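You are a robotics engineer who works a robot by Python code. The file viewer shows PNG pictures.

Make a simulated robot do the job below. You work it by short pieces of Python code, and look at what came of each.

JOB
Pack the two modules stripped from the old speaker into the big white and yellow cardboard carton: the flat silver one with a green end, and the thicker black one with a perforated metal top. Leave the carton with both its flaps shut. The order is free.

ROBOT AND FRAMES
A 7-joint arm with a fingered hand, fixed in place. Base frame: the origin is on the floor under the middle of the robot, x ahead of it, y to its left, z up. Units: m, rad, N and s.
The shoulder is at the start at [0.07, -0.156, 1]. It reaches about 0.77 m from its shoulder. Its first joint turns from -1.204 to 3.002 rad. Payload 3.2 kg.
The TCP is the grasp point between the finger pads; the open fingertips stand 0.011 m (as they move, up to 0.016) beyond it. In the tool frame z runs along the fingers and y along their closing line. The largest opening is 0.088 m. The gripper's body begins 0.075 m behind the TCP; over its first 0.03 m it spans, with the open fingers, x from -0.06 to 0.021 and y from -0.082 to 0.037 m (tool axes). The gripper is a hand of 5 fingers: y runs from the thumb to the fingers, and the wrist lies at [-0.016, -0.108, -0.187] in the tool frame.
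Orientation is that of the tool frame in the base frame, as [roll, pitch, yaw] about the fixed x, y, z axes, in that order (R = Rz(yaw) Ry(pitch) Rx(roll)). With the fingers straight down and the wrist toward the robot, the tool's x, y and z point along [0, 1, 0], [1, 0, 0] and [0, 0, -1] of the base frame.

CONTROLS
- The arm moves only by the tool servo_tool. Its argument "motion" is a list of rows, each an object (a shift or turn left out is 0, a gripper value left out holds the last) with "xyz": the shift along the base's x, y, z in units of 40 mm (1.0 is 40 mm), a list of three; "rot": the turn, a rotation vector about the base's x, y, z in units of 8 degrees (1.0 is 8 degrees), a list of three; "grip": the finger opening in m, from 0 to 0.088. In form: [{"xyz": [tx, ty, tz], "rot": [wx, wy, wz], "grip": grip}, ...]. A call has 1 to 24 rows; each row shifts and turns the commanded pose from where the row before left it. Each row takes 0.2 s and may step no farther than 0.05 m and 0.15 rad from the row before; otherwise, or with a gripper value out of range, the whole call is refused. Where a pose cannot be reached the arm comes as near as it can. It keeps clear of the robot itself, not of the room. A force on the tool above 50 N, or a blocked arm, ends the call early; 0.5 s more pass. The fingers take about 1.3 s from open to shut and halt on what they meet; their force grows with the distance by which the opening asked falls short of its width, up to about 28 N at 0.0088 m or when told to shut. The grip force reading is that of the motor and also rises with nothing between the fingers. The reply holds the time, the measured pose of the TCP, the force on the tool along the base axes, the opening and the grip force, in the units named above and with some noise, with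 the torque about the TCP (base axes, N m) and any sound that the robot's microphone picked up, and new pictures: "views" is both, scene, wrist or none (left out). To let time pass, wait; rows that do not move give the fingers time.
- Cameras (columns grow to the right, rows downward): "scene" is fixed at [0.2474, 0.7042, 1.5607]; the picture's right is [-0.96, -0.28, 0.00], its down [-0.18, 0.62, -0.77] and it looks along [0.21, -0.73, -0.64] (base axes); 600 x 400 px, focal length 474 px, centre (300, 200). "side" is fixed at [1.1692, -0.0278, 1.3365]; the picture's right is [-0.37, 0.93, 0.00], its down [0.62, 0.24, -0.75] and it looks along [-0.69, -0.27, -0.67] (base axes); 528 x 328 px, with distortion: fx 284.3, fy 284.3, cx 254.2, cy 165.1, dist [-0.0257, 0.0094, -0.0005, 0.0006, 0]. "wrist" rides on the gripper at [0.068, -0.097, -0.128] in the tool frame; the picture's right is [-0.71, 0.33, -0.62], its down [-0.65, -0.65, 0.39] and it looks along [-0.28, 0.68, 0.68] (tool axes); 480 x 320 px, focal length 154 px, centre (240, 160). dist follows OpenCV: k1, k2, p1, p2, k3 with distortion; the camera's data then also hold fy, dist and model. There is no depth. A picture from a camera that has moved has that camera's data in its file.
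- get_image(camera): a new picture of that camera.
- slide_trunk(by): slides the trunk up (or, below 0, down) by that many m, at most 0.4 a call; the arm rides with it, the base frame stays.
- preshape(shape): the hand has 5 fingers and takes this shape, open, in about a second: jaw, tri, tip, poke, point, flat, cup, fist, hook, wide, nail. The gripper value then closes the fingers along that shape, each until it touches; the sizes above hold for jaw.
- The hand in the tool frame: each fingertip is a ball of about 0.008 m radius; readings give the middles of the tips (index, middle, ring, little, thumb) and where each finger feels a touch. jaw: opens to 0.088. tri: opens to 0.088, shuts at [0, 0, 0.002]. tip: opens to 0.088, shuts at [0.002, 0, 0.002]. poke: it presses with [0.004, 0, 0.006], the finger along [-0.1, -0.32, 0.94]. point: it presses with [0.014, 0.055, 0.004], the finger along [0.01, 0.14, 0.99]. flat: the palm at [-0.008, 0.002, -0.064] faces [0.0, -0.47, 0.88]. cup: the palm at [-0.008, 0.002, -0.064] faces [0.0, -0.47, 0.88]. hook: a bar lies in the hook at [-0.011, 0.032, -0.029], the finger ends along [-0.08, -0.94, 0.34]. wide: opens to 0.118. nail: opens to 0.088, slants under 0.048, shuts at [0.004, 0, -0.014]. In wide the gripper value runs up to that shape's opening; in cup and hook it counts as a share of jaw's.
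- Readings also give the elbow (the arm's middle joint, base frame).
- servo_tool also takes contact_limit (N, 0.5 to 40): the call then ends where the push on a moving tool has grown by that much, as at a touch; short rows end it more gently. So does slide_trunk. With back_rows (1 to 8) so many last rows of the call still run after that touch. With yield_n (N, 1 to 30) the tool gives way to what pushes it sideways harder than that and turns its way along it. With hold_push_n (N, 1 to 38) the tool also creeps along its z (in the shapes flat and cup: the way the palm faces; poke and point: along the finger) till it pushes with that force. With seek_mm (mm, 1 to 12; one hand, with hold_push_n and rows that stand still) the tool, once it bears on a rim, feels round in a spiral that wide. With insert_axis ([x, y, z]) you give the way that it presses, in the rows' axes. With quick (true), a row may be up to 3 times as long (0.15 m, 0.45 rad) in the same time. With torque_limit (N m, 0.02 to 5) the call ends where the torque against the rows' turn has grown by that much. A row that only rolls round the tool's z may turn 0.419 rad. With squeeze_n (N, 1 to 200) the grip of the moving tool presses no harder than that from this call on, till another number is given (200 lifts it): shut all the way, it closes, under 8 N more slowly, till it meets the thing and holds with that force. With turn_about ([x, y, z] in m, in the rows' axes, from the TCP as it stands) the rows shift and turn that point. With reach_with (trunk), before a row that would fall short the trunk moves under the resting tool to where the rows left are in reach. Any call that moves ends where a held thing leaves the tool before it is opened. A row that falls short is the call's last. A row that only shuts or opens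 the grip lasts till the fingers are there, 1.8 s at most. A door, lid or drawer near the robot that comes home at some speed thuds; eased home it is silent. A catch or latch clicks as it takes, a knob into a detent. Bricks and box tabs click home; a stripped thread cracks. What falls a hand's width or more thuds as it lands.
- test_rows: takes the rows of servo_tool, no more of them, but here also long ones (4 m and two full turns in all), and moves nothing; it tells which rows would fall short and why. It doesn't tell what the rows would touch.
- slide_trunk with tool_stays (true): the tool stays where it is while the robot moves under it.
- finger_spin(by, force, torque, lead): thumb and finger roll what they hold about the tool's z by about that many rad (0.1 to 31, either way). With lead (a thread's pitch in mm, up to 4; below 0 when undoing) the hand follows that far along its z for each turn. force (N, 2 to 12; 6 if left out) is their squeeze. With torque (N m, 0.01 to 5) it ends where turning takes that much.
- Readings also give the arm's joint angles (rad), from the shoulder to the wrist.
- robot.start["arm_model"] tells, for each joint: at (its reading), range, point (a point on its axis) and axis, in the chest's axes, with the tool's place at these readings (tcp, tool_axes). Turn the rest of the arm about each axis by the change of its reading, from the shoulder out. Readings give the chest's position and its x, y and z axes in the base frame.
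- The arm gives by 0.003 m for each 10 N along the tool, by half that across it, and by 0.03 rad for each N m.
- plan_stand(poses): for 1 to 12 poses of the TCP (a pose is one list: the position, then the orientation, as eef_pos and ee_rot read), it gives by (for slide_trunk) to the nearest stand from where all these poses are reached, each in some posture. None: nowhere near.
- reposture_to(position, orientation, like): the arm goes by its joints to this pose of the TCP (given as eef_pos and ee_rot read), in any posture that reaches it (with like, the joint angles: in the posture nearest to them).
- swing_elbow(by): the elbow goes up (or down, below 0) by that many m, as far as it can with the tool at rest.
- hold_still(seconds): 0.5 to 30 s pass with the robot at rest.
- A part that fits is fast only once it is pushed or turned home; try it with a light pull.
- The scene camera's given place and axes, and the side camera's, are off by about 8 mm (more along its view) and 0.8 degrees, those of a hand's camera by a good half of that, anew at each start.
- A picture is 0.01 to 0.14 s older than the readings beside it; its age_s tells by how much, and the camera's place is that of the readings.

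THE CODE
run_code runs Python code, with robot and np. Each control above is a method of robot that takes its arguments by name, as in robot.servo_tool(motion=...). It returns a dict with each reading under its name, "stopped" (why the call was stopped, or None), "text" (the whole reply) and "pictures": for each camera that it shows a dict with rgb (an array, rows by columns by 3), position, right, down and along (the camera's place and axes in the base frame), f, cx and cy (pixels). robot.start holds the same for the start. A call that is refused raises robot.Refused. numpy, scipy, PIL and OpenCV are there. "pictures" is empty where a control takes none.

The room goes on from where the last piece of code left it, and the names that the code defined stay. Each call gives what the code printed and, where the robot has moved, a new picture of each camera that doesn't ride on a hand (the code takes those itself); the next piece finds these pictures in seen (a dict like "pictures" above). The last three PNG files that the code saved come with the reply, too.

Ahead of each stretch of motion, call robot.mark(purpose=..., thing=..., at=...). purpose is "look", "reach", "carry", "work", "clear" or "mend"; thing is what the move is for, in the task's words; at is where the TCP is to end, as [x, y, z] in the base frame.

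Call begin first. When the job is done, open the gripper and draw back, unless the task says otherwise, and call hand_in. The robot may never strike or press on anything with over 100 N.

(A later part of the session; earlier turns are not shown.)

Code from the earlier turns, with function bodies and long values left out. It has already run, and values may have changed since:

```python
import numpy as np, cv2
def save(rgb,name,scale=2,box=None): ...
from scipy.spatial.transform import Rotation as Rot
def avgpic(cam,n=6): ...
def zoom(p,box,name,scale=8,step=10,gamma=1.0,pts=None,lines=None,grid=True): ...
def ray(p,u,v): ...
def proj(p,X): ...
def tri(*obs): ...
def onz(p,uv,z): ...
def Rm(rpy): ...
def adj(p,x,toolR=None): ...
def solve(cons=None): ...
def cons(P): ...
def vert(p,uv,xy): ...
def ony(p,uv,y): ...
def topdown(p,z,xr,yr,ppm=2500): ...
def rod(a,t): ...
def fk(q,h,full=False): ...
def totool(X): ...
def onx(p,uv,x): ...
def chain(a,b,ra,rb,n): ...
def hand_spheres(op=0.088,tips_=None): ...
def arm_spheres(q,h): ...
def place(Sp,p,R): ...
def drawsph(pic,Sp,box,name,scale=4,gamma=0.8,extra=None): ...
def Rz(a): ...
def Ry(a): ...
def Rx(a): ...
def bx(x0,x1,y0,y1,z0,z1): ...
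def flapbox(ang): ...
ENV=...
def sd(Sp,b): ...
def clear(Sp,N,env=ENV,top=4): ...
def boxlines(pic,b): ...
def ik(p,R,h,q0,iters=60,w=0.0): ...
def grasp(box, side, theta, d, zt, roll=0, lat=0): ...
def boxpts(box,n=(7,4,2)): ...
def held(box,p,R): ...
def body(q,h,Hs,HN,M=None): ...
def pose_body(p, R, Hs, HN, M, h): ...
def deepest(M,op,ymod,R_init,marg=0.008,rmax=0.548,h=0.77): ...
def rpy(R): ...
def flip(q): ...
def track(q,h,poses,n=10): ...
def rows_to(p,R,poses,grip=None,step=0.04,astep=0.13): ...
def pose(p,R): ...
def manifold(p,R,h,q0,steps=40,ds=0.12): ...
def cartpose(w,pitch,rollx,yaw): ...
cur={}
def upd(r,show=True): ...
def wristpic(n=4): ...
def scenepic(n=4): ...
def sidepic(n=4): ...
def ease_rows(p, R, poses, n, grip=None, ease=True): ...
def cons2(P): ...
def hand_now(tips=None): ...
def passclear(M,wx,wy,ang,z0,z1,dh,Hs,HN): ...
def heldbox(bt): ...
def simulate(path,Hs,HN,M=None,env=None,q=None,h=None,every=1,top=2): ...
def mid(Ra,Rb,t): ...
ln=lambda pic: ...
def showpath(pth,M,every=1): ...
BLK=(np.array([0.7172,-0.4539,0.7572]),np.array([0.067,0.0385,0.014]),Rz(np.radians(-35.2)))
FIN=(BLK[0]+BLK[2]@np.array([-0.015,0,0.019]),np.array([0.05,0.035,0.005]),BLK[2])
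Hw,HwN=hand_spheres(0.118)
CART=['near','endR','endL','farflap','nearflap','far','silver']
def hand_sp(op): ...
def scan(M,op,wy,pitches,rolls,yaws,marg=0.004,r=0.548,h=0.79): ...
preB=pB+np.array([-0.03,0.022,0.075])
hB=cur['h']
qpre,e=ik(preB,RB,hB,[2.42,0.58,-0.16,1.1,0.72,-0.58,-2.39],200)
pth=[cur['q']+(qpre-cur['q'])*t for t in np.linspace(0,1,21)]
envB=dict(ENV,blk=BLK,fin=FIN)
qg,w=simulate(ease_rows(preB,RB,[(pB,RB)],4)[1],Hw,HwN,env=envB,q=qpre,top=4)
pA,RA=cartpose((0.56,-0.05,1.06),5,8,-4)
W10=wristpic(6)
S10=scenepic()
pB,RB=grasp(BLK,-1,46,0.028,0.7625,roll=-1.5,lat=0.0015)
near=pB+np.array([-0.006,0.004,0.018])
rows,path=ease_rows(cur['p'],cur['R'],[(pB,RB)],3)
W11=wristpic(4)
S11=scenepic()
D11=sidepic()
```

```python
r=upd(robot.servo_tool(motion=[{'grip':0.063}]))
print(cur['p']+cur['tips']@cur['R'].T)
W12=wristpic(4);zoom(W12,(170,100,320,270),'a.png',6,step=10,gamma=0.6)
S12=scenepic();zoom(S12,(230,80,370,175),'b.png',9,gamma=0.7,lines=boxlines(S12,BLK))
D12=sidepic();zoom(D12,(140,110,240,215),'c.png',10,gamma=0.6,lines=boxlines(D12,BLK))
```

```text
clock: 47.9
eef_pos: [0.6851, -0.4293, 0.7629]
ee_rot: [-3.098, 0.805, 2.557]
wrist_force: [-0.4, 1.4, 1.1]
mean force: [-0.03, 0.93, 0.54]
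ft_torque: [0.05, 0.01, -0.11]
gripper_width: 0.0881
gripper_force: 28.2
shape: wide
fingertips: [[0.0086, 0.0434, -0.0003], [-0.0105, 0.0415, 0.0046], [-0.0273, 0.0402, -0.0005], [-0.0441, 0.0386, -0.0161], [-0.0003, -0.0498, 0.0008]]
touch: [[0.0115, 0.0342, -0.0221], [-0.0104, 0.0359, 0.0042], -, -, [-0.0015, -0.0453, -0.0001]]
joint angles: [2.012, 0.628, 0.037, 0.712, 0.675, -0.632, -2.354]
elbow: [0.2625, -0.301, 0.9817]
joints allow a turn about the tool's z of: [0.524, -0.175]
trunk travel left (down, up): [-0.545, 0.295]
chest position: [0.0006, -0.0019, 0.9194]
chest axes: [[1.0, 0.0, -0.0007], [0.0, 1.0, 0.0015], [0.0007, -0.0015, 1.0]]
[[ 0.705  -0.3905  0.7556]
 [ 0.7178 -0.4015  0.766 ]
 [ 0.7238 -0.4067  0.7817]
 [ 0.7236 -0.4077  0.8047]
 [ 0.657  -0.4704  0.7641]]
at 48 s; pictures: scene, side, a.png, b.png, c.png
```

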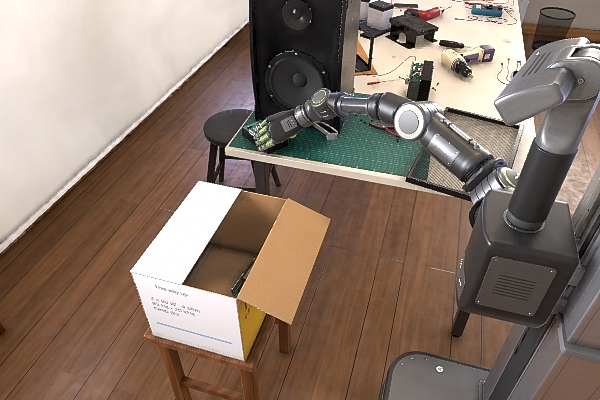

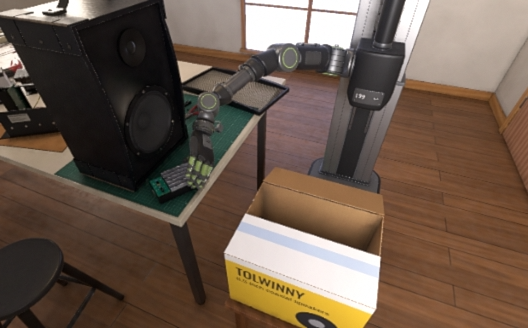

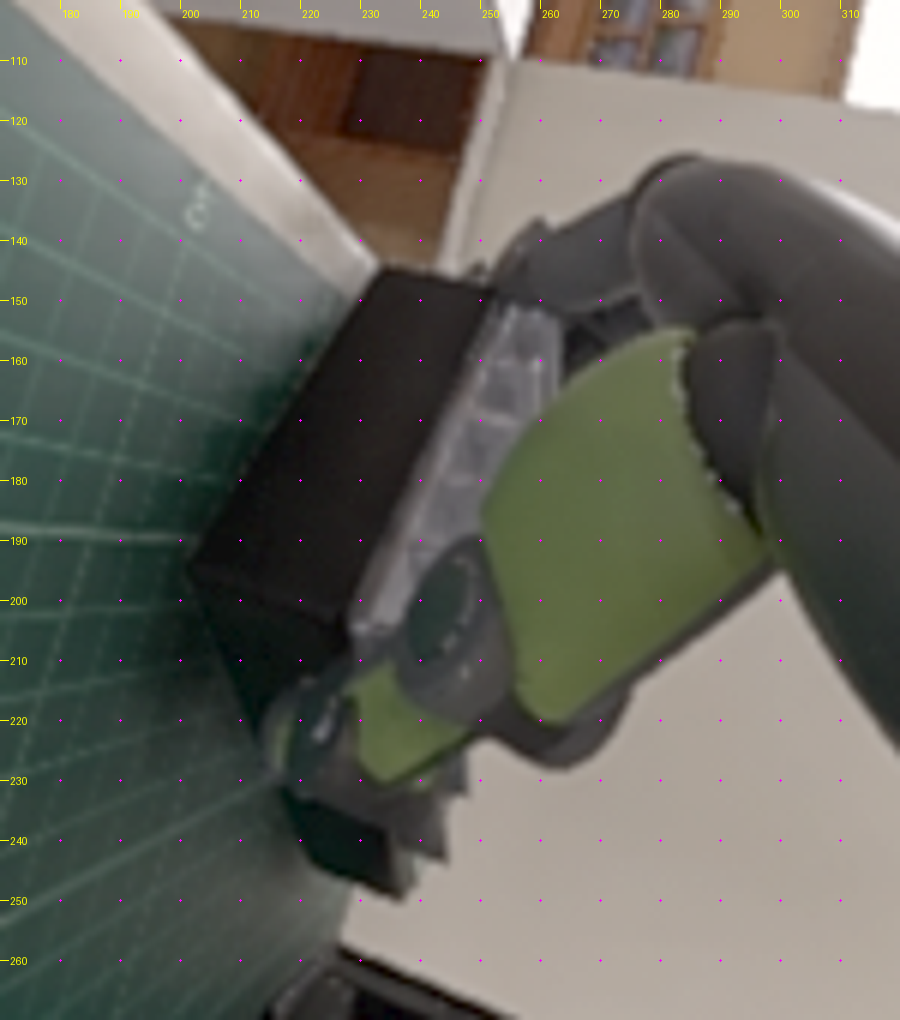

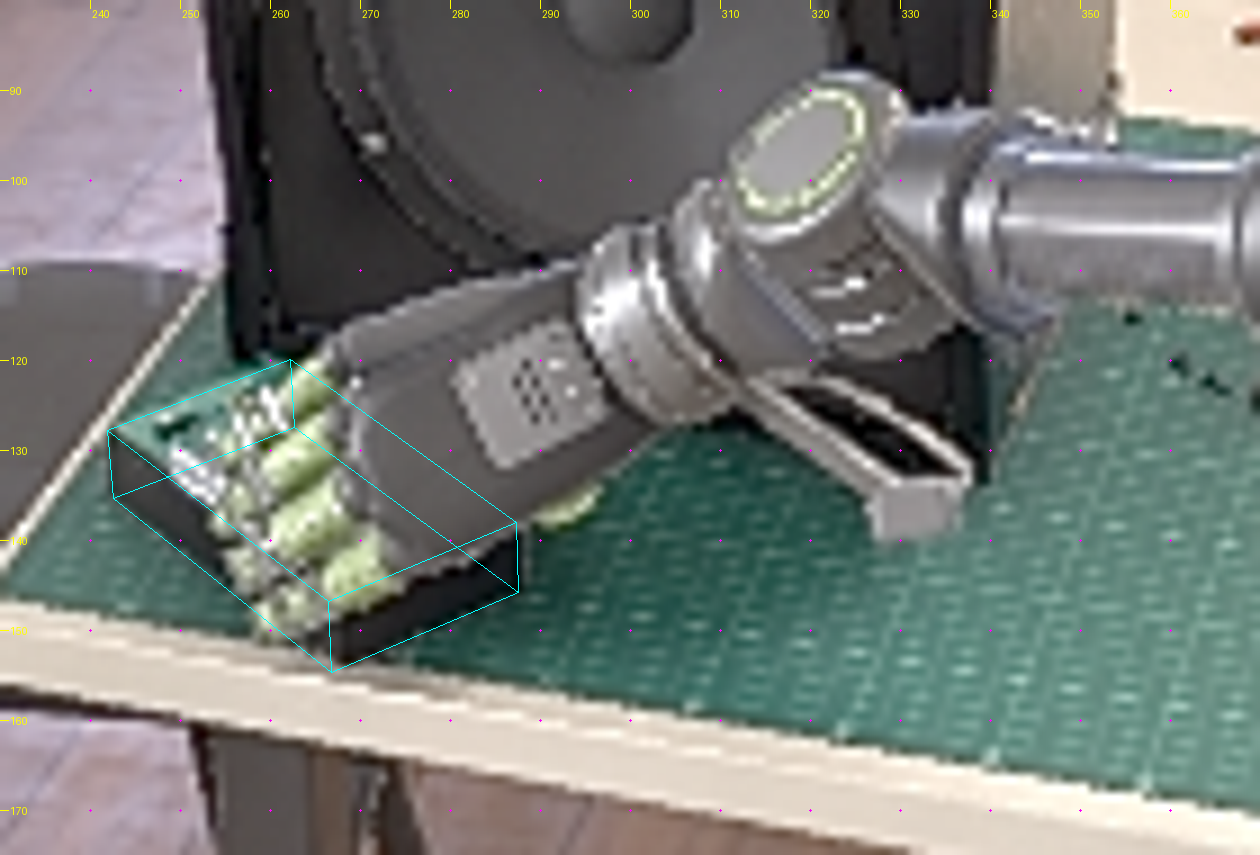

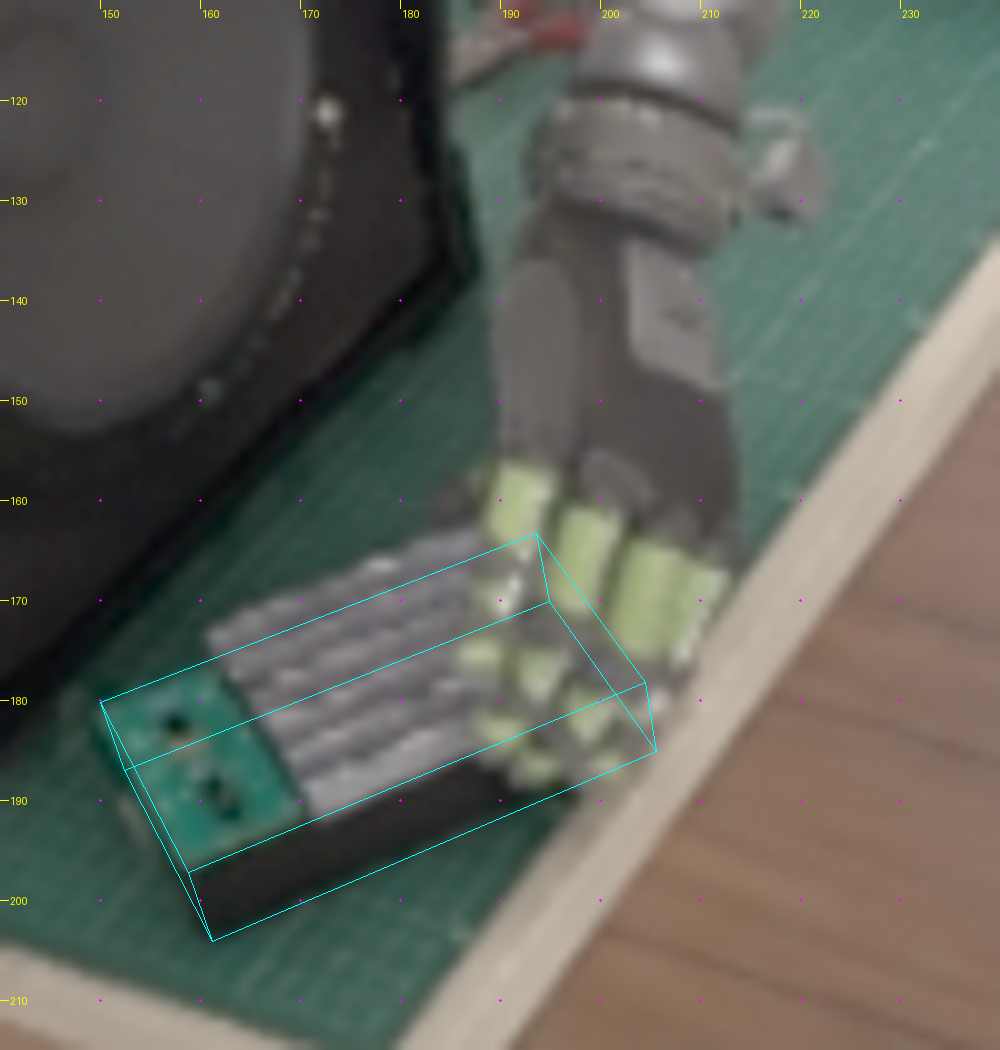

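```python
BLK2=(BLK[0]+BLK[2]@np.array([0,-0.003,0]),np.array([0.067,0.0392,0.014]),BLK[2])
BLKt=(cur['R'].T@(BLK2[0]-cur['p']),BLK2[1],cur['R'].T@BLK2[2])
robot.mark(purpose='carry',thing='thicker black module with a perforated metal top',at=[0.665,0.01,0.565])
rows,_=ease_rows(cur['p'],cur['R'],[(cur['p']+np.array([-0.006,0.008,0.04]),cur['R'])],6)
r=upd(robot.servo_tool(motion=rows))
W13=wristpic(4);zoom(W13,(170,100,320,270),'a.png',6,step=10,gamma=0.6)
S13=scenepic();zoom(S13,(230,70,370,165),'b.png',9,gamma=0.7,lines=boxlines(S13,heldbox(BLKt)))
D13=sidepic();zoom(D13,(140,100,240,205),'c.png',10,gamma=0.6,lines=boxlines(D13,heldbox(BLKt)))
```

```text
clock: 49.5
eef_pos: [0.6804, -0.4207, 0.8025]
ee_rot: [-3.098, 0.802, 2.558]
wrist_force: [0.0, -0.6, -3.2]
ft_torque: [0.07, 0.08, 0.02]
gripper_width: 0.0769
gripper_force: 28.3
shape: wide
fingertips: [[0.0089, 0.0432, -0.0004], [-0.009, 0.042, 0.0041], [-0.0269, 0.0397, 0.0008], [-0.0442, 0.0368, -0.0149], [0.0011, -0.0484, 0.0019]]
touch: [[0.0106, 0.0346, -0.0221], [-0.0092, 0.0366, 0.0051], [-0.026, 0.0338, 0.0016], -, [0.0048, -0.0434, -0.0272]]
joint angles: [2.173, 0.606, -0.035, 0.819, 0.623, -0.635, -2.288]
elbow: [0.2505, -0.2957, 1.0139]
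joints allow a turn about the tool's z of: [0.524, -0.175]
trunk travel left (down, up): [-0.545, 0.295]
chest position: [0.0013, -0.0024, 0.9193]
chest axes: [[1.0, 0.0, -0.0016], [0.0, 1.0, 0.0021], [0.0016, -0.0021, 1.0]]
at 50 s; pictures: scene, side, a.png, b.png, c.png
```

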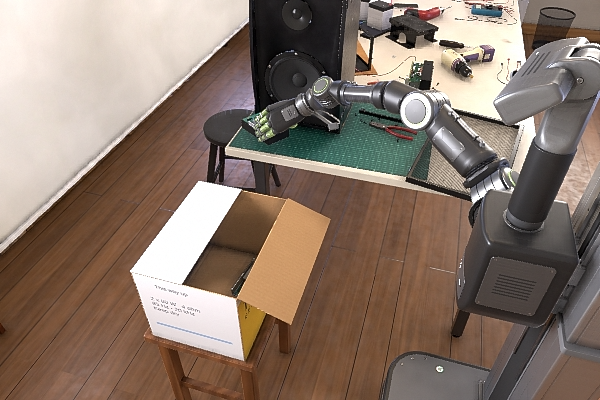

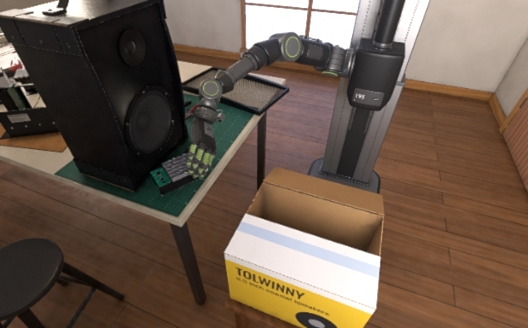

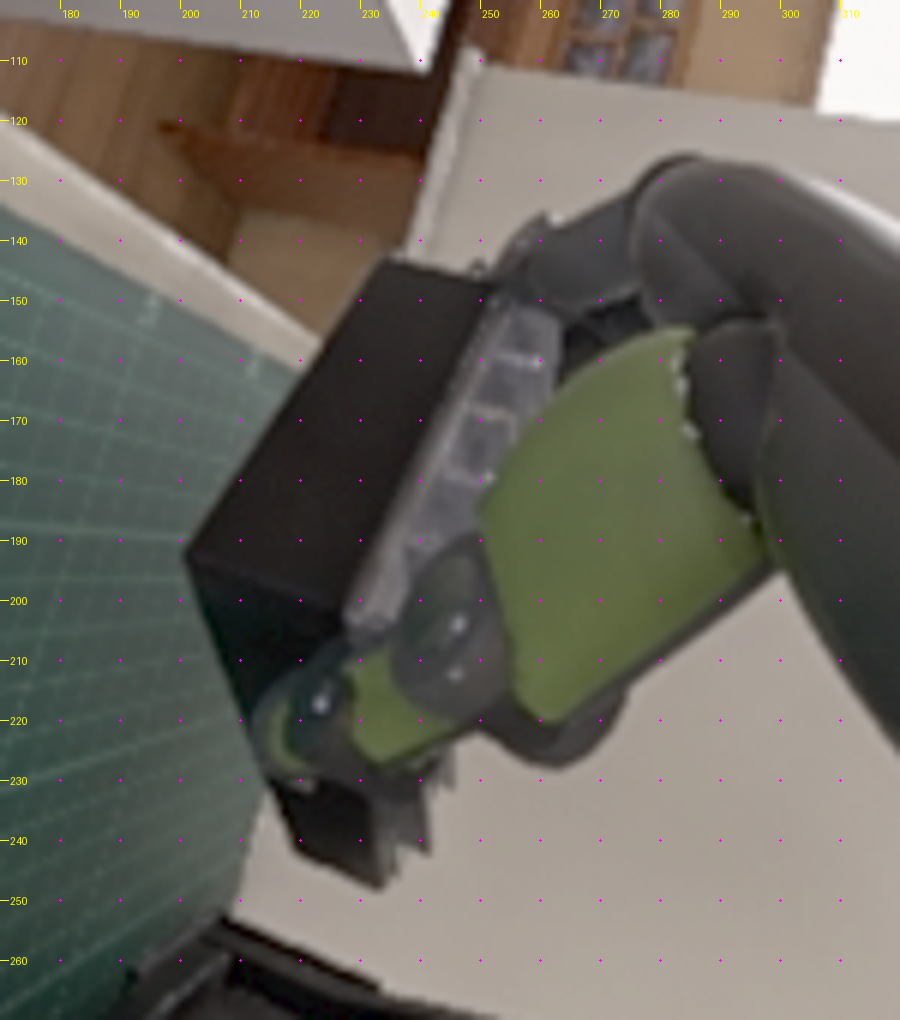

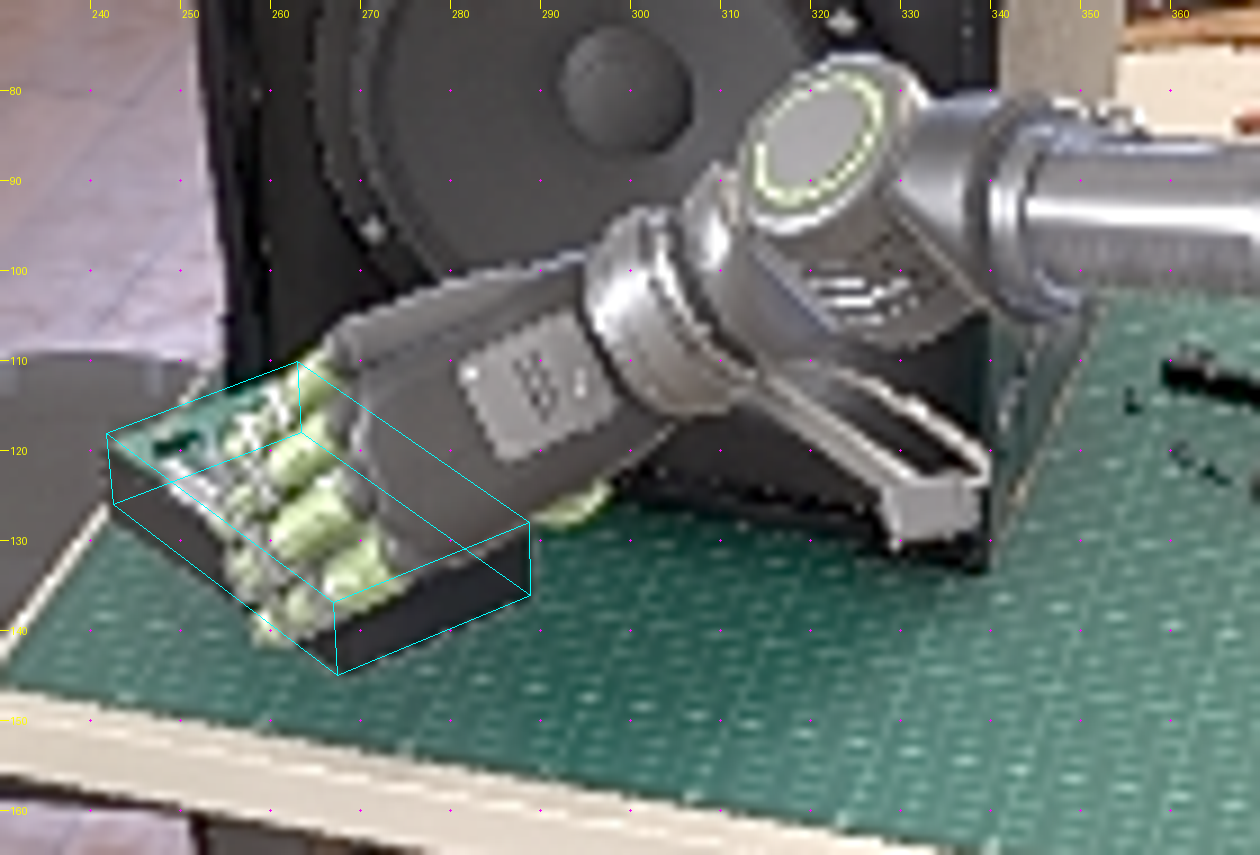

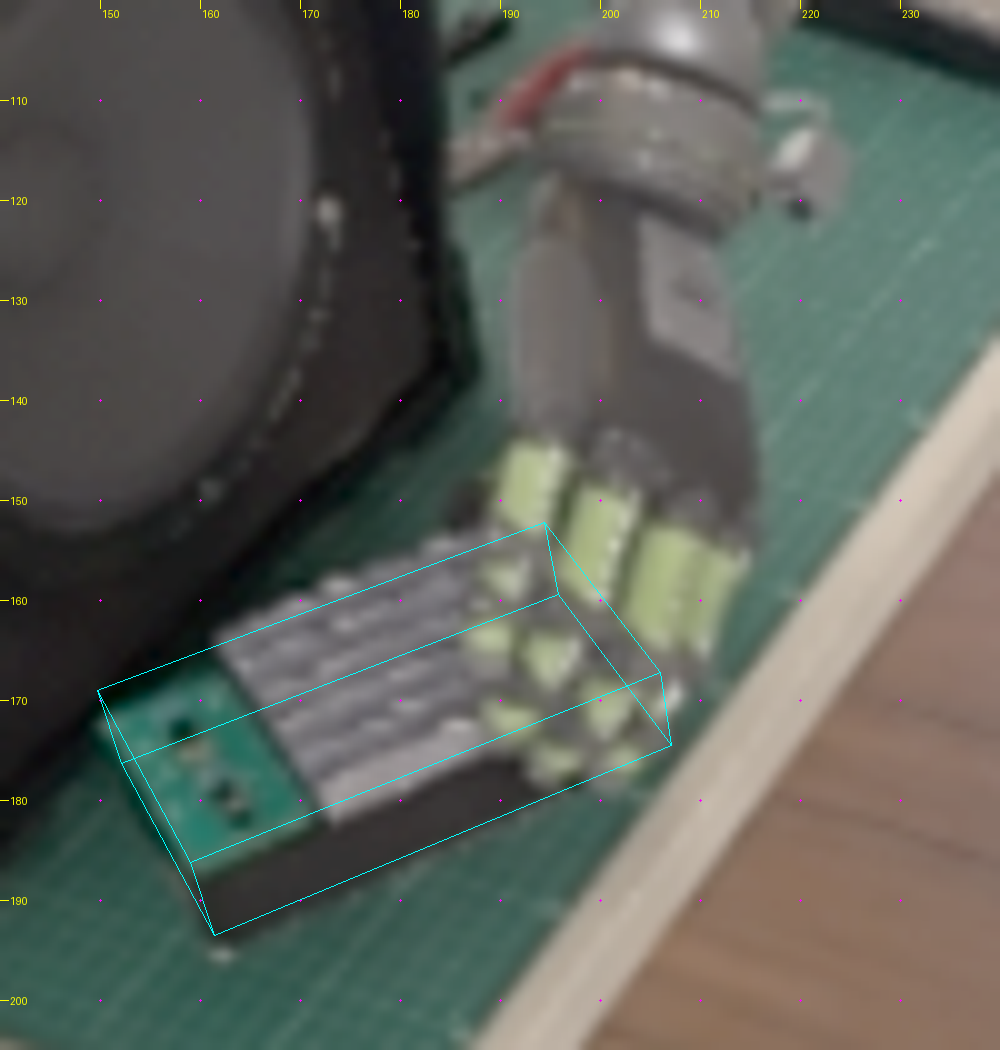

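```python
sag=Ry(np.radians(3.0))  # about tool y
e_t=BLKt[2][:,0];print('axis before',e_t,'after',sag@e_t)
BLKs=(sag@BLKt[0],BLKt[1],sag@BLKt[2])
def boxM(bt):
    X=np.r_[boxpts(bt,(12,4,2)),boxpts((bt[0]+bt[2]@np.array([-0.015,0,0.019]),np.array([0.05,0.035,0.005]),bt[2]),(8,2,2))];return np.c_[X,np.zeros(len(X))]
MB=boxM(BLKs)
Hs,HN=hand_now();Hs[HN.index('cam'),3]=0.02
CE={k:ENV[k] for k in CART}
def cl1(wx,wy,wz,ang,h):
    p,R=cartpose((wx,wy,wz),*ang);Sp,N,r_=pose_body(p,R,Hs,HN,MB,h);return clear(Sp,N,CE,2),r_,Sp[-len(MB):,2].min()
for wz in(1.0,0.96,0.93,0.90,0.87,0.84,0.81,0.78):
    best=[]
    for pi in(0,4,8,12,16):
        for ya in(-8,-4,0):
            for wx in np.arange(0.52,0.61,0.003):
                c,_,_=cl1(wx,-0.045,wz,(pi,10,ya),0.79);best.append((c[0][0],pi,ya,round(wx,3),c[0][1:],c[1]))
    best.sort(reverse=True);print(wz)
    for pi in(0,4,8,12,16): print('   ',[b for b in best if b[1]==pi][0])
```

```text
axis before [-0.6928  0.0017  0.7211] after [-0.6541  0.0017  0.7564]
1.0
    (0.0239, 0, -8, np.float64(0.541), ('near', 'module'), (0.0266, 'farflap', 'module'))
    (0.0242, 4, -4, np.float64(0.562), ('farflap', 'module'), (0.0246, 'near', 'module'))
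    (0.0233, 8, -8, np.float64(0.58), ('near', 'module'), (0.0241, 'farflap', 'module'))
    (0.0227, 12, 0, np.float64(0.601), ('near', 'module'), (0.0233, 'farflap', 'module'))
    (0.0104, 16, -8, np.float64(0.607), ('near', 'module'), (0.0167, 'nearflap', 'module'))
0.96
    (0.023, 0, 0, np.float64(0.544), ('farflap', 'module'), (0.0248, 'near', 'module'))
    (0.0224, 4, 0, np.float64(0.562), ('farflap', 'module'), (0.0239, 'near', 'module'))
    (0.021, 8, 0, np.float64(0.58), ('farflap', 'module'), (0.0218, 'near', 'module'))
    (0.0193, 12, 0, np.float64(0.598), ('farflap', 'module'), (0.0197, 'near', 'module'))
    (0.0104, 16, -8, np.float64(0.607), ('near', 'module'), (0.0193, 'farflap', 'module'))
0.93
    (0.0231, 0, 0, np.float64(0.544), ('farflap', 'module'), (0.0247, 'near', 'module'))
    (0.0182, 4, 0, np.float64(0.559), ('farflap', 'middletip'), (0.0209, 'near', 'module'))
    (0.0128, 8, 0, np.float64(0.571), ('near', 'module'), (0.0134, 'farflap', 'middletip'))
    (0.0077, 12, 0, np.float64(0.586), ('near', 'module'), (0.0099, 'farflap', 'middletip'))
    (0.0049, 16, 0, np.float64(0.604), ('farflap', 'middle'), (0.0055, 'near', 'module'))
0.9
    (0.0104, 0, -4, np.float64(0.538), ('near', 'thumbtip'), (0.0116, 'farflap', 'indextip'))
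    (0.0085, 4, 0, np.float64(0.556), ('farflap', 'indextip'), (0.011, 'near', 'thumbtip'))
    (0.0085, 8, 0, np.float64(0.568), ('farflap', 'index'), (0.0094, 'near', 'thumbtip'))
    (0.0047, 12, 0, np.float64(0.583), ('near', 'module'), (0.0051, 'farflap', 'middle'))
    (-0.0005, 16, 0, np.float64(0.598), ('near', 'module'), (0.0015, 'farflap', 'middle'))
0.87
    (0.0089, 0, -4, np.float64(0.538), ('near', 'thumb'), (0.0091, 'farflap', 'index'))
    (0.0081, 4, -4, np.float64(0.55), ('farflap', 'index'), (0.0084, 'near', 'thumbtip'))
    (0.0064, 8, 0, np.float64(0.565), ('near', 'thumbtip'), (0.0088, 'farflap', 'index'))
    (0.0047, 12, 0, np.float64(0.583), ('near', 'module'), (0.0051, 'farflap', 'index'))
    (0.0004, 16, 0, np.float64(0.601), ('farflap', 'middle'), (0.0025, 'near', 'module'))
0.84
    (0.0119, 0, -8, np.float64(0.538), ('farflap', 'index'), (0.0119, 'near', 'thumb'))
    (0.0114, 4, -4, np.float64(0.553), ('near', 'thumbtip'), (0.0127, 'farflap', 'index'))
    (0.0101, 8, 0, np.float64(0.571), ('farflap', 'index'), (0.0124, 'near', 'thumbtip'))
    (0.0066, 12, 0, np.float64(0.586), ('farflap', 'index'), (0.0077, 'near', 'module'))
    (0.0025, 16, 0, np.float64(0.601), ('near', 'module'), (0.0044, 'farflap', 'index'))
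0.81
    (0.0078, 0, 0, np.float64(0.559), ('farflap', 'index'), (0.0093, 'near', 'cuff'))
    (0.01, 4, -4, np.float64(0.568), ('farflap', 'palm'), (0.0104, 'near', 'cuff'))
    (0.0121, 8, 0, np.float64(0.58), ('farflap', 'palm'), (0.0135, 'near', 'cuff'))
    (0.0137, 12, 0, np.float64(0.592), ('near', 'module'), (0.0141, 'farflap', 'palm'))
    (0.0104, 16, -8, np.float64(0.607), ('near', 'module'), (0.011, 'farflap', 'palm'))
0.78
    (0.0102, 0, 0, np.float64(0.586), ('farflap', 'palm'), (0.0108, 'near', 'cuff'))
    (0.0147, 4, -4, np.float64(0.595), ('farflap', 'palm'), (0.0151, 'near', 'cuff'))
    (0.0189, 8, 0, np.float64(0.604), ('near', 'cuff'), (0.0189, 'silver', 'module'))
    (0.0134, 12, 0, np.float64(0.607), ('silver', 'module'), (0.0179, 'near', 'cuff'))
    (0.0085, 16, 0, np.float64(0.607), ('near', 'module'), (0.0097, 'silver', 'module'))
at 50 s; pictures: none, as the robot has not moved
```

```python
def hand_blk():
    Hs,HN=hand_now();Hs[HN.index('cam'),3]=0.02
    t=cur['tips'][4];ex=np.array(chain((0.004,t[1]+0.002,-0.04),(t[0],t[1]-0.001,-0.012),0.013,0.010,4))
    return np.r_[Hs,ex],HN+['thumb']*4
Hs,HN=hand_blk()
res=[]
for pi in(-2,0,2,4):
  for ya in(-6,-3,0):
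    for wx in np.arange(0.526,0.565,0.002):
        w=min(cl1(wx,-0.045,wz,(pi,10,ya),0.8)[0][0] for wz in np.arange(0.845,1.03,0.0075));res.append((w[0],pi,ya,round(wx,3),w[1:]))
res.sort(reverse=True);print(res[:6])
_,pi,ya,wx,_=res[0]
pA,RA=cartpose((wx,-0.045,1.045),pi,10,ya)
via=(np.array([0.655,-0.30,0.852]),mid(cur['R'],RA,0.27))
rows,path=ease_rows(cur['p'],cur['R'],[via,(pA,RA)],20)
qA,w=simulate(path,Hs,HN,MB,every=2)
print(robot.test_rows(motion=rows)['text'])
```

```text
[(0.0076, 0, -3, np.float64(0.54), ('near', 'thumb')), (0.0075, 0, -6, np.float64(0.538), ('farflap', 'index')), (0.0073, 2, -3, np.float64(0.546), ('farflap', 'index')), (0.0073, 0, 0, np.float64(0.542), ('near', 'thumb')), (0.0071, 2, 0, np.float64(0.548), ('near', 'thumb')), (0.0071, 2, -6, np.float64(0.544), ('farflap', 'index'))]
1 [ 0.672 -0.392  0.818] [ 2.31  0.54 -0.1   1.    0.62 -0.56 -2.17] err 0.0000 elb [ 0.25 -0.29  1.04] [(0.0416, 'table', 'module'), (0.0476, 'spk2', 'module')]
3 [ 0.661 -0.345  0.84 ] [ 2.46  0.41 -0.18  1.19  0.66 -0.49 -1.96] err 0.0000 elb [ 0.23 -0.26  1.08] [(0.0523, 'table', 'module'), (0.083, 'spk2', 'module')]
5 [ 0.655 -0.3    0.852] [ 2.52  0.25 -0.22  1.3   0.71 -0.47 -1.74] err 0.0000 elb [ 0.23 -0.22  1.1 ] [(0.053, 'table', 'module'), (0.1252, 'farflap', 'module')]
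7 [ 0.654 -0.254  0.855] [ 2.53  0.1  -0.25  1.34  0.76 -0.48 -1.51] err 0.0000 elb [ 0.23 -0.19  1.11] [(0.0572, 'table', 'module'), (0.1049, 'farflap', 'module')]
9 [ 0.652 -0.209  0.858] [ 2.53 -0.05 -0.28  1.36  0.81 -0.51 -1.26] err 0.0000 elb [ 0.24 -0.15  1.11] [(0.0817, 'farflap', 'module'), (0.0829, 'endR', 'module')]
11 [ 0.651 -0.164  0.86 ] [ 2.52 -0.19 -0.31  1.34  0.85 -0.56 -1.01] err 0.0000 elb [ 0.24 -0.12  1.1 ] [(0.0639, 'endR', 'module'), (0.0718, 'farflap', 'module')]
13 [ 0.651 -0.119  0.862] [ 2.5  -0.31 -0.34  1.31  0.88 -0.62 -0.75] err 0.0000 elb [ 0.24 -0.09  1.1 ] [(0.0668, 'farflap', 'module'), (0.0757, 'near', 'module')]
15 [ 0.65  -0.074  0.863] [ 2.49 -0.37 -0.3   1.25  0.79 -0.66 -0.45] err 0.0000 elb [ 0.23 -0.07  1.09] [(0.0612, 'farflap', 'module'), (0.0652, 'near', 'module')]
17 [ 0.65  -0.03   0.864] [ 2.48 -0.37 -0.2   1.17  0.61 -0.68 -0.11] err 0.0000 elb [ 0.24 -0.07  1.09] [(0.0572, 'near', 'module'), (0.0578, 'farflap', 'module')]
19 [ 0.65  -0.002  0.864] [ 2.46 -0.37 -0.14  1.12  0.51 -0.7   0.09] err 0.0000 elb [ 0.24 -0.07  1.08] [(0.0536, 'near', 'module'), (0.0565, 'nearflap', 'module')]
every row is in reach
fingertips at the last pose, as now bent (base frame): [[0.693, 0.003, 0.866], [0.691, -0.014, 0.859], [0.688, -0.032, 0.859], [0.683, -0.051, 0.872], [0.601, 0.001, 0.862]]
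at 50 s; pictures: scene, side
```

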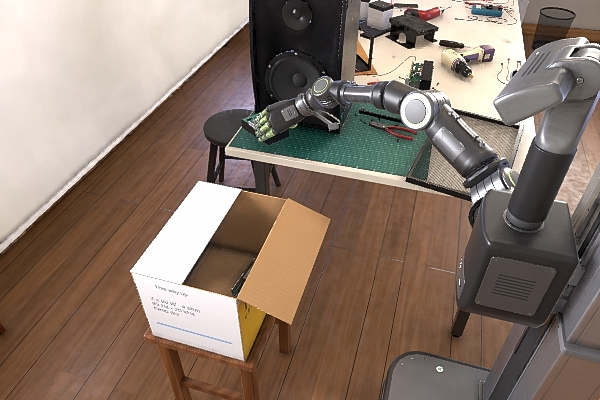

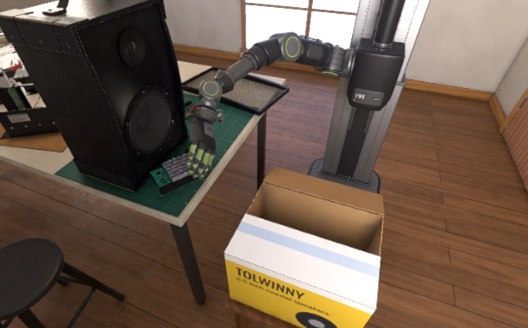

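```python
r=upd(robot.servo_tool(motion=rows))
print('cmd err',cur['p']-pA,np.degrees(Rot.from_matrix(cur['R']@RA.T).as_rotvec()))
W14=wristpic(6);S14=scenepic();D14=sidepic()
Hs,HN=hand_blk()
zoom(W14,(0,0,480,320),'a.png',3,step=20,lines=boxlines(W14,heldbox(BLKs))+boxlines(W14,ENV['farflap']),gamma=0.7)
drawsph(S14,place(Hs,cur['p'],cur['R'])[[i for i,n in enumerate(HN) if n[:5] in('thumb','index')]],(170,120,300,260),'b.png',8,extra=boxlines(S14,heldbox(BLKs)))
zoom(D14,(270,90,400,260),'c.png',6,gamma=0.7,lines=boxlines(D14,heldbox(BLKs)))
```

```text
clock: 55.3
eef_pos: [0.6504, -0.0018, 0.8655]
ee_rot: [-3.142, -0.172, 1.517]
wrist_force: [-0.1, -0.7, -3.1]
ft_torque: [0.03, -0.04, 0.01]
gripper_width: 0.0766
gripper_force: 28.4
shape: wide
fingertips: [[0.0089, 0.0432, -0.0004], [-0.0105, 0.0409, 0.0048], [-0.0283, 0.0399, 0.0012], [-0.0445, 0.0378, -0.0156], [-0.0003, -0.0493, 0.0014]]
touch: [[0.0103, 0.0347, -0.022], [-0.0103, 0.0374, 0.0038], [-0.0273, 0.0346, 0.0019], -, [-0.0005, -0.0432, -0.0003]]
joint angles: [2.447, -0.091, 0.264, 1.117, -0.216, -0.672, 0.459]
elbow: [0.2488, -0.1263, 1.0924]
joints allow a turn about the tool's z of: [0.349, -1.047]
trunk travel left (down, up): [-0.545, 0.295]
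chest position: [0.0021, -0.0003, 0.9196]
chest axes: [[1.0, 0.0, -0.0016], [0.0, 1.0, 0.0007], [0.0016, -0.0007, 1.0]]
cmd err [0.0003 0.0005 0.0016] [-0.1461 -0.0153 -0.0863]
at 55 s; pictures: scene, side, a.png, b.png, c.png
```

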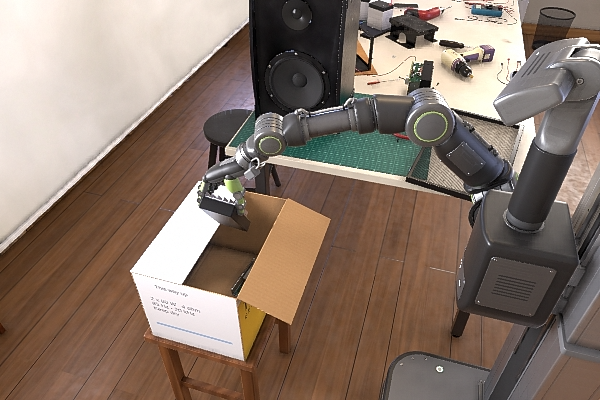

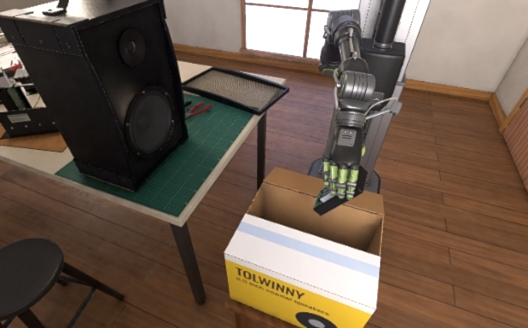

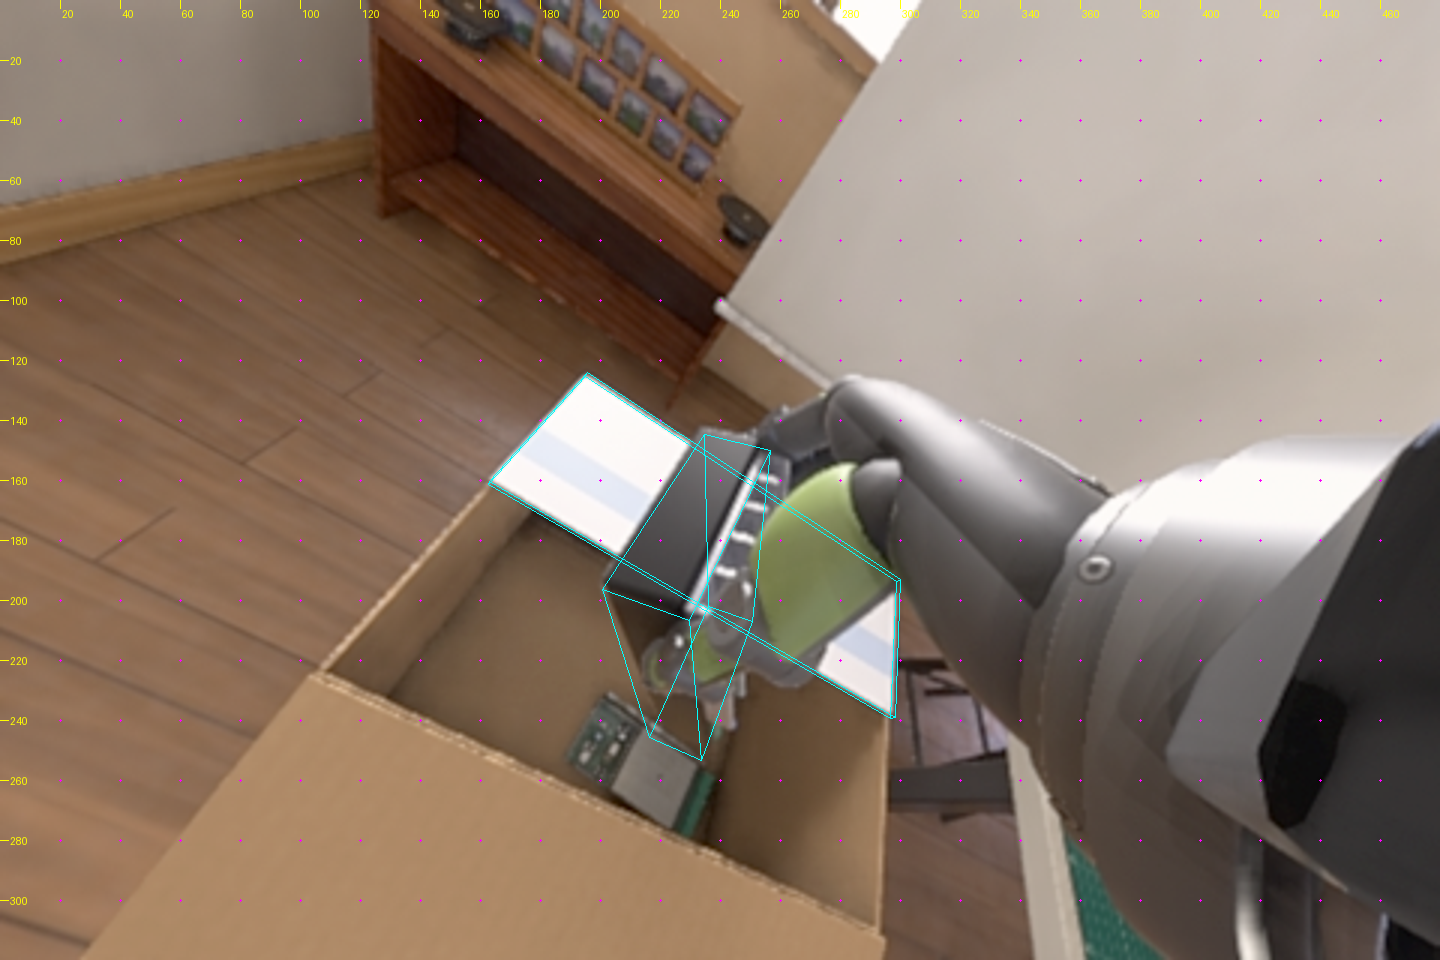

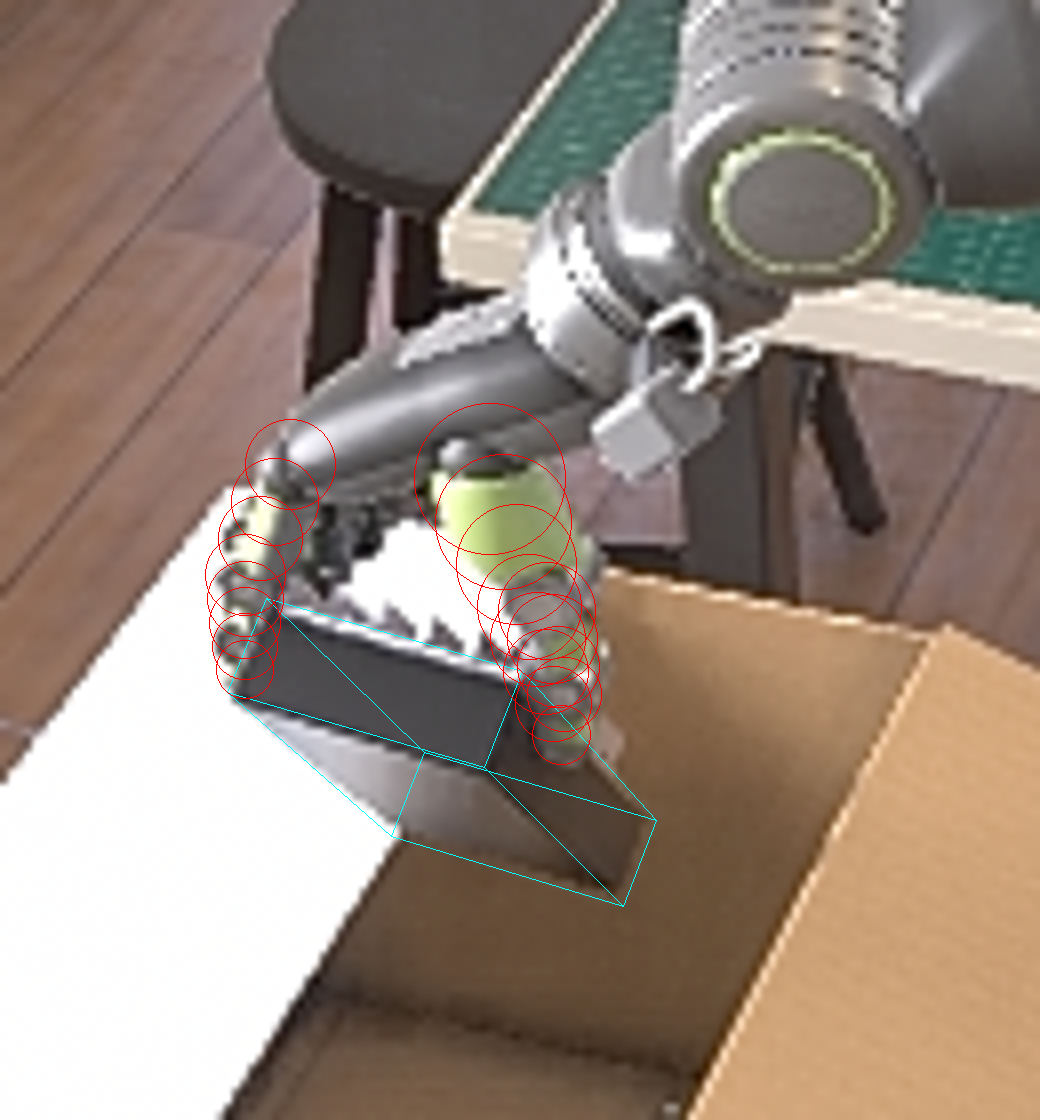

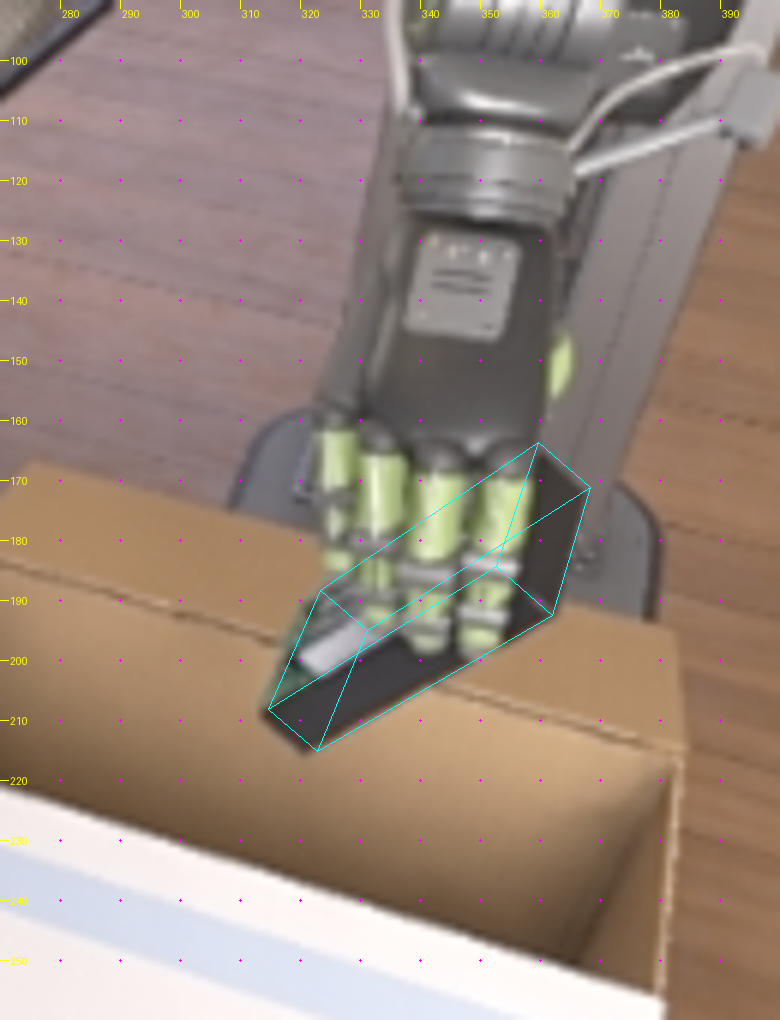

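```python
ENV['silver']=(np.array([0.650,-0.140,0.464]),np.array([0.035,0.076,0.008]),Rz(np.radians(-8)));CE={k:ENV[k] for k in CART}
for wy in(-0.045,-0.035):
  for pi in(8,11):
    for ro in(7,10):
        for wz in np.arange(0.748,0.79,0.001):
            wx=0.071+np.sqrt(0.5485**2-(wy+0.1554)**2-(wz-0.79)**2);c,r_,lo=cl1(wx,wy,wz,(pi,ro,-4),0.79)
            if lo>=0.456:
                p,R=cartpose((wx,wy,wz),pi,ro,-4);m=place(MB,p,R)[:,:3];print(wy,pi,ro,'w',round(wx,3),round(wz,3),'low',m[m[:,2].argmin()].round(3),'com',(p+R@BLKs[0]).round(3),c);break
Sp,N=body(cur['q'],cur['h'],Hs,HN,MB);Sp[:,:3]+=cur['p']-fk(cur['q'],cur['h'])[0]
worst={}
for dz in np.arange(0,0.2001,0.005):
    for c,k,n in clear(Sp-np.array([0,0,dz,0]),N,top=3):
        if k not in worst or c<worst[k][0]: worst[k]=(c,n,round(dz,3))
print(worst)
```

```text
-0.045 8 7 w 0.607 0.757 low [ 0.709 -0.056  0.457] com [ 0.68  -0.027  0.525] [(0.0036, 'silver', 'module'), (0.0066, 'near', 'cam')]
-0.045 8 10 w 0.607 0.756 low [ 0.71  -0.04   0.456] com [ 0.681 -0.015  0.525] [(0.0062, 'silver', 'module'), (0.007, 'near', 'fork')]
-0.045 11 7 w 0.607 0.761 low [ 0.694 -0.054  0.456] com [ 0.668 -0.026  0.525] [(0.0009, 'silver', 'module'), (0.0069, 'near', 'cam')]
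-0.045 11 10 w 0.607 0.761 low [ 0.695 -0.038  0.456] com [ 0.669 -0.014  0.527] [(0.0064, 'silver', 'module'), (0.0083, 'near', 'fork')]
-0.035 8 7 w 0.605 0.757 low [ 0.707 -0.046  0.457] com [ 0.678 -0.017  0.525] [(0.0037, 'silver', 'module'), (0.0047, 'near', 'cam')]
-0.035 8 10 w 0.605 0.756 low [ 0.708 -0.03   0.456] com [ 0.679 -0.005  0.525] [(0.0048, 'near', 'fork'), (0.0086, 'nearflap', 'wrist')]
-0.035 11 7 w 0.605 0.761 low [ 0.692 -0.044  0.456] com [ 0.666 -0.016  0.525] [(0.0021, 'silver', 'module'), (0.0052, 'near', 'cam')]
-0.035 11 10 w 0.605 0.761 low [ 0.693 -0.028  0.456] com [ 0.667 -0.004  0.527] [(0.0062, 'near', 'fork'), (0.0123, 'nearflap', 'fork')]
{'near': (0.0069, 'thumb', np.float64(0.195)), 'farflap': (0.0075, 'index', np.float64(0.165)), 'nearflap': (0.0133, 'thumb', np.float64(0.185))}
at 55 s; pictures: none, as the robot has not moved
```

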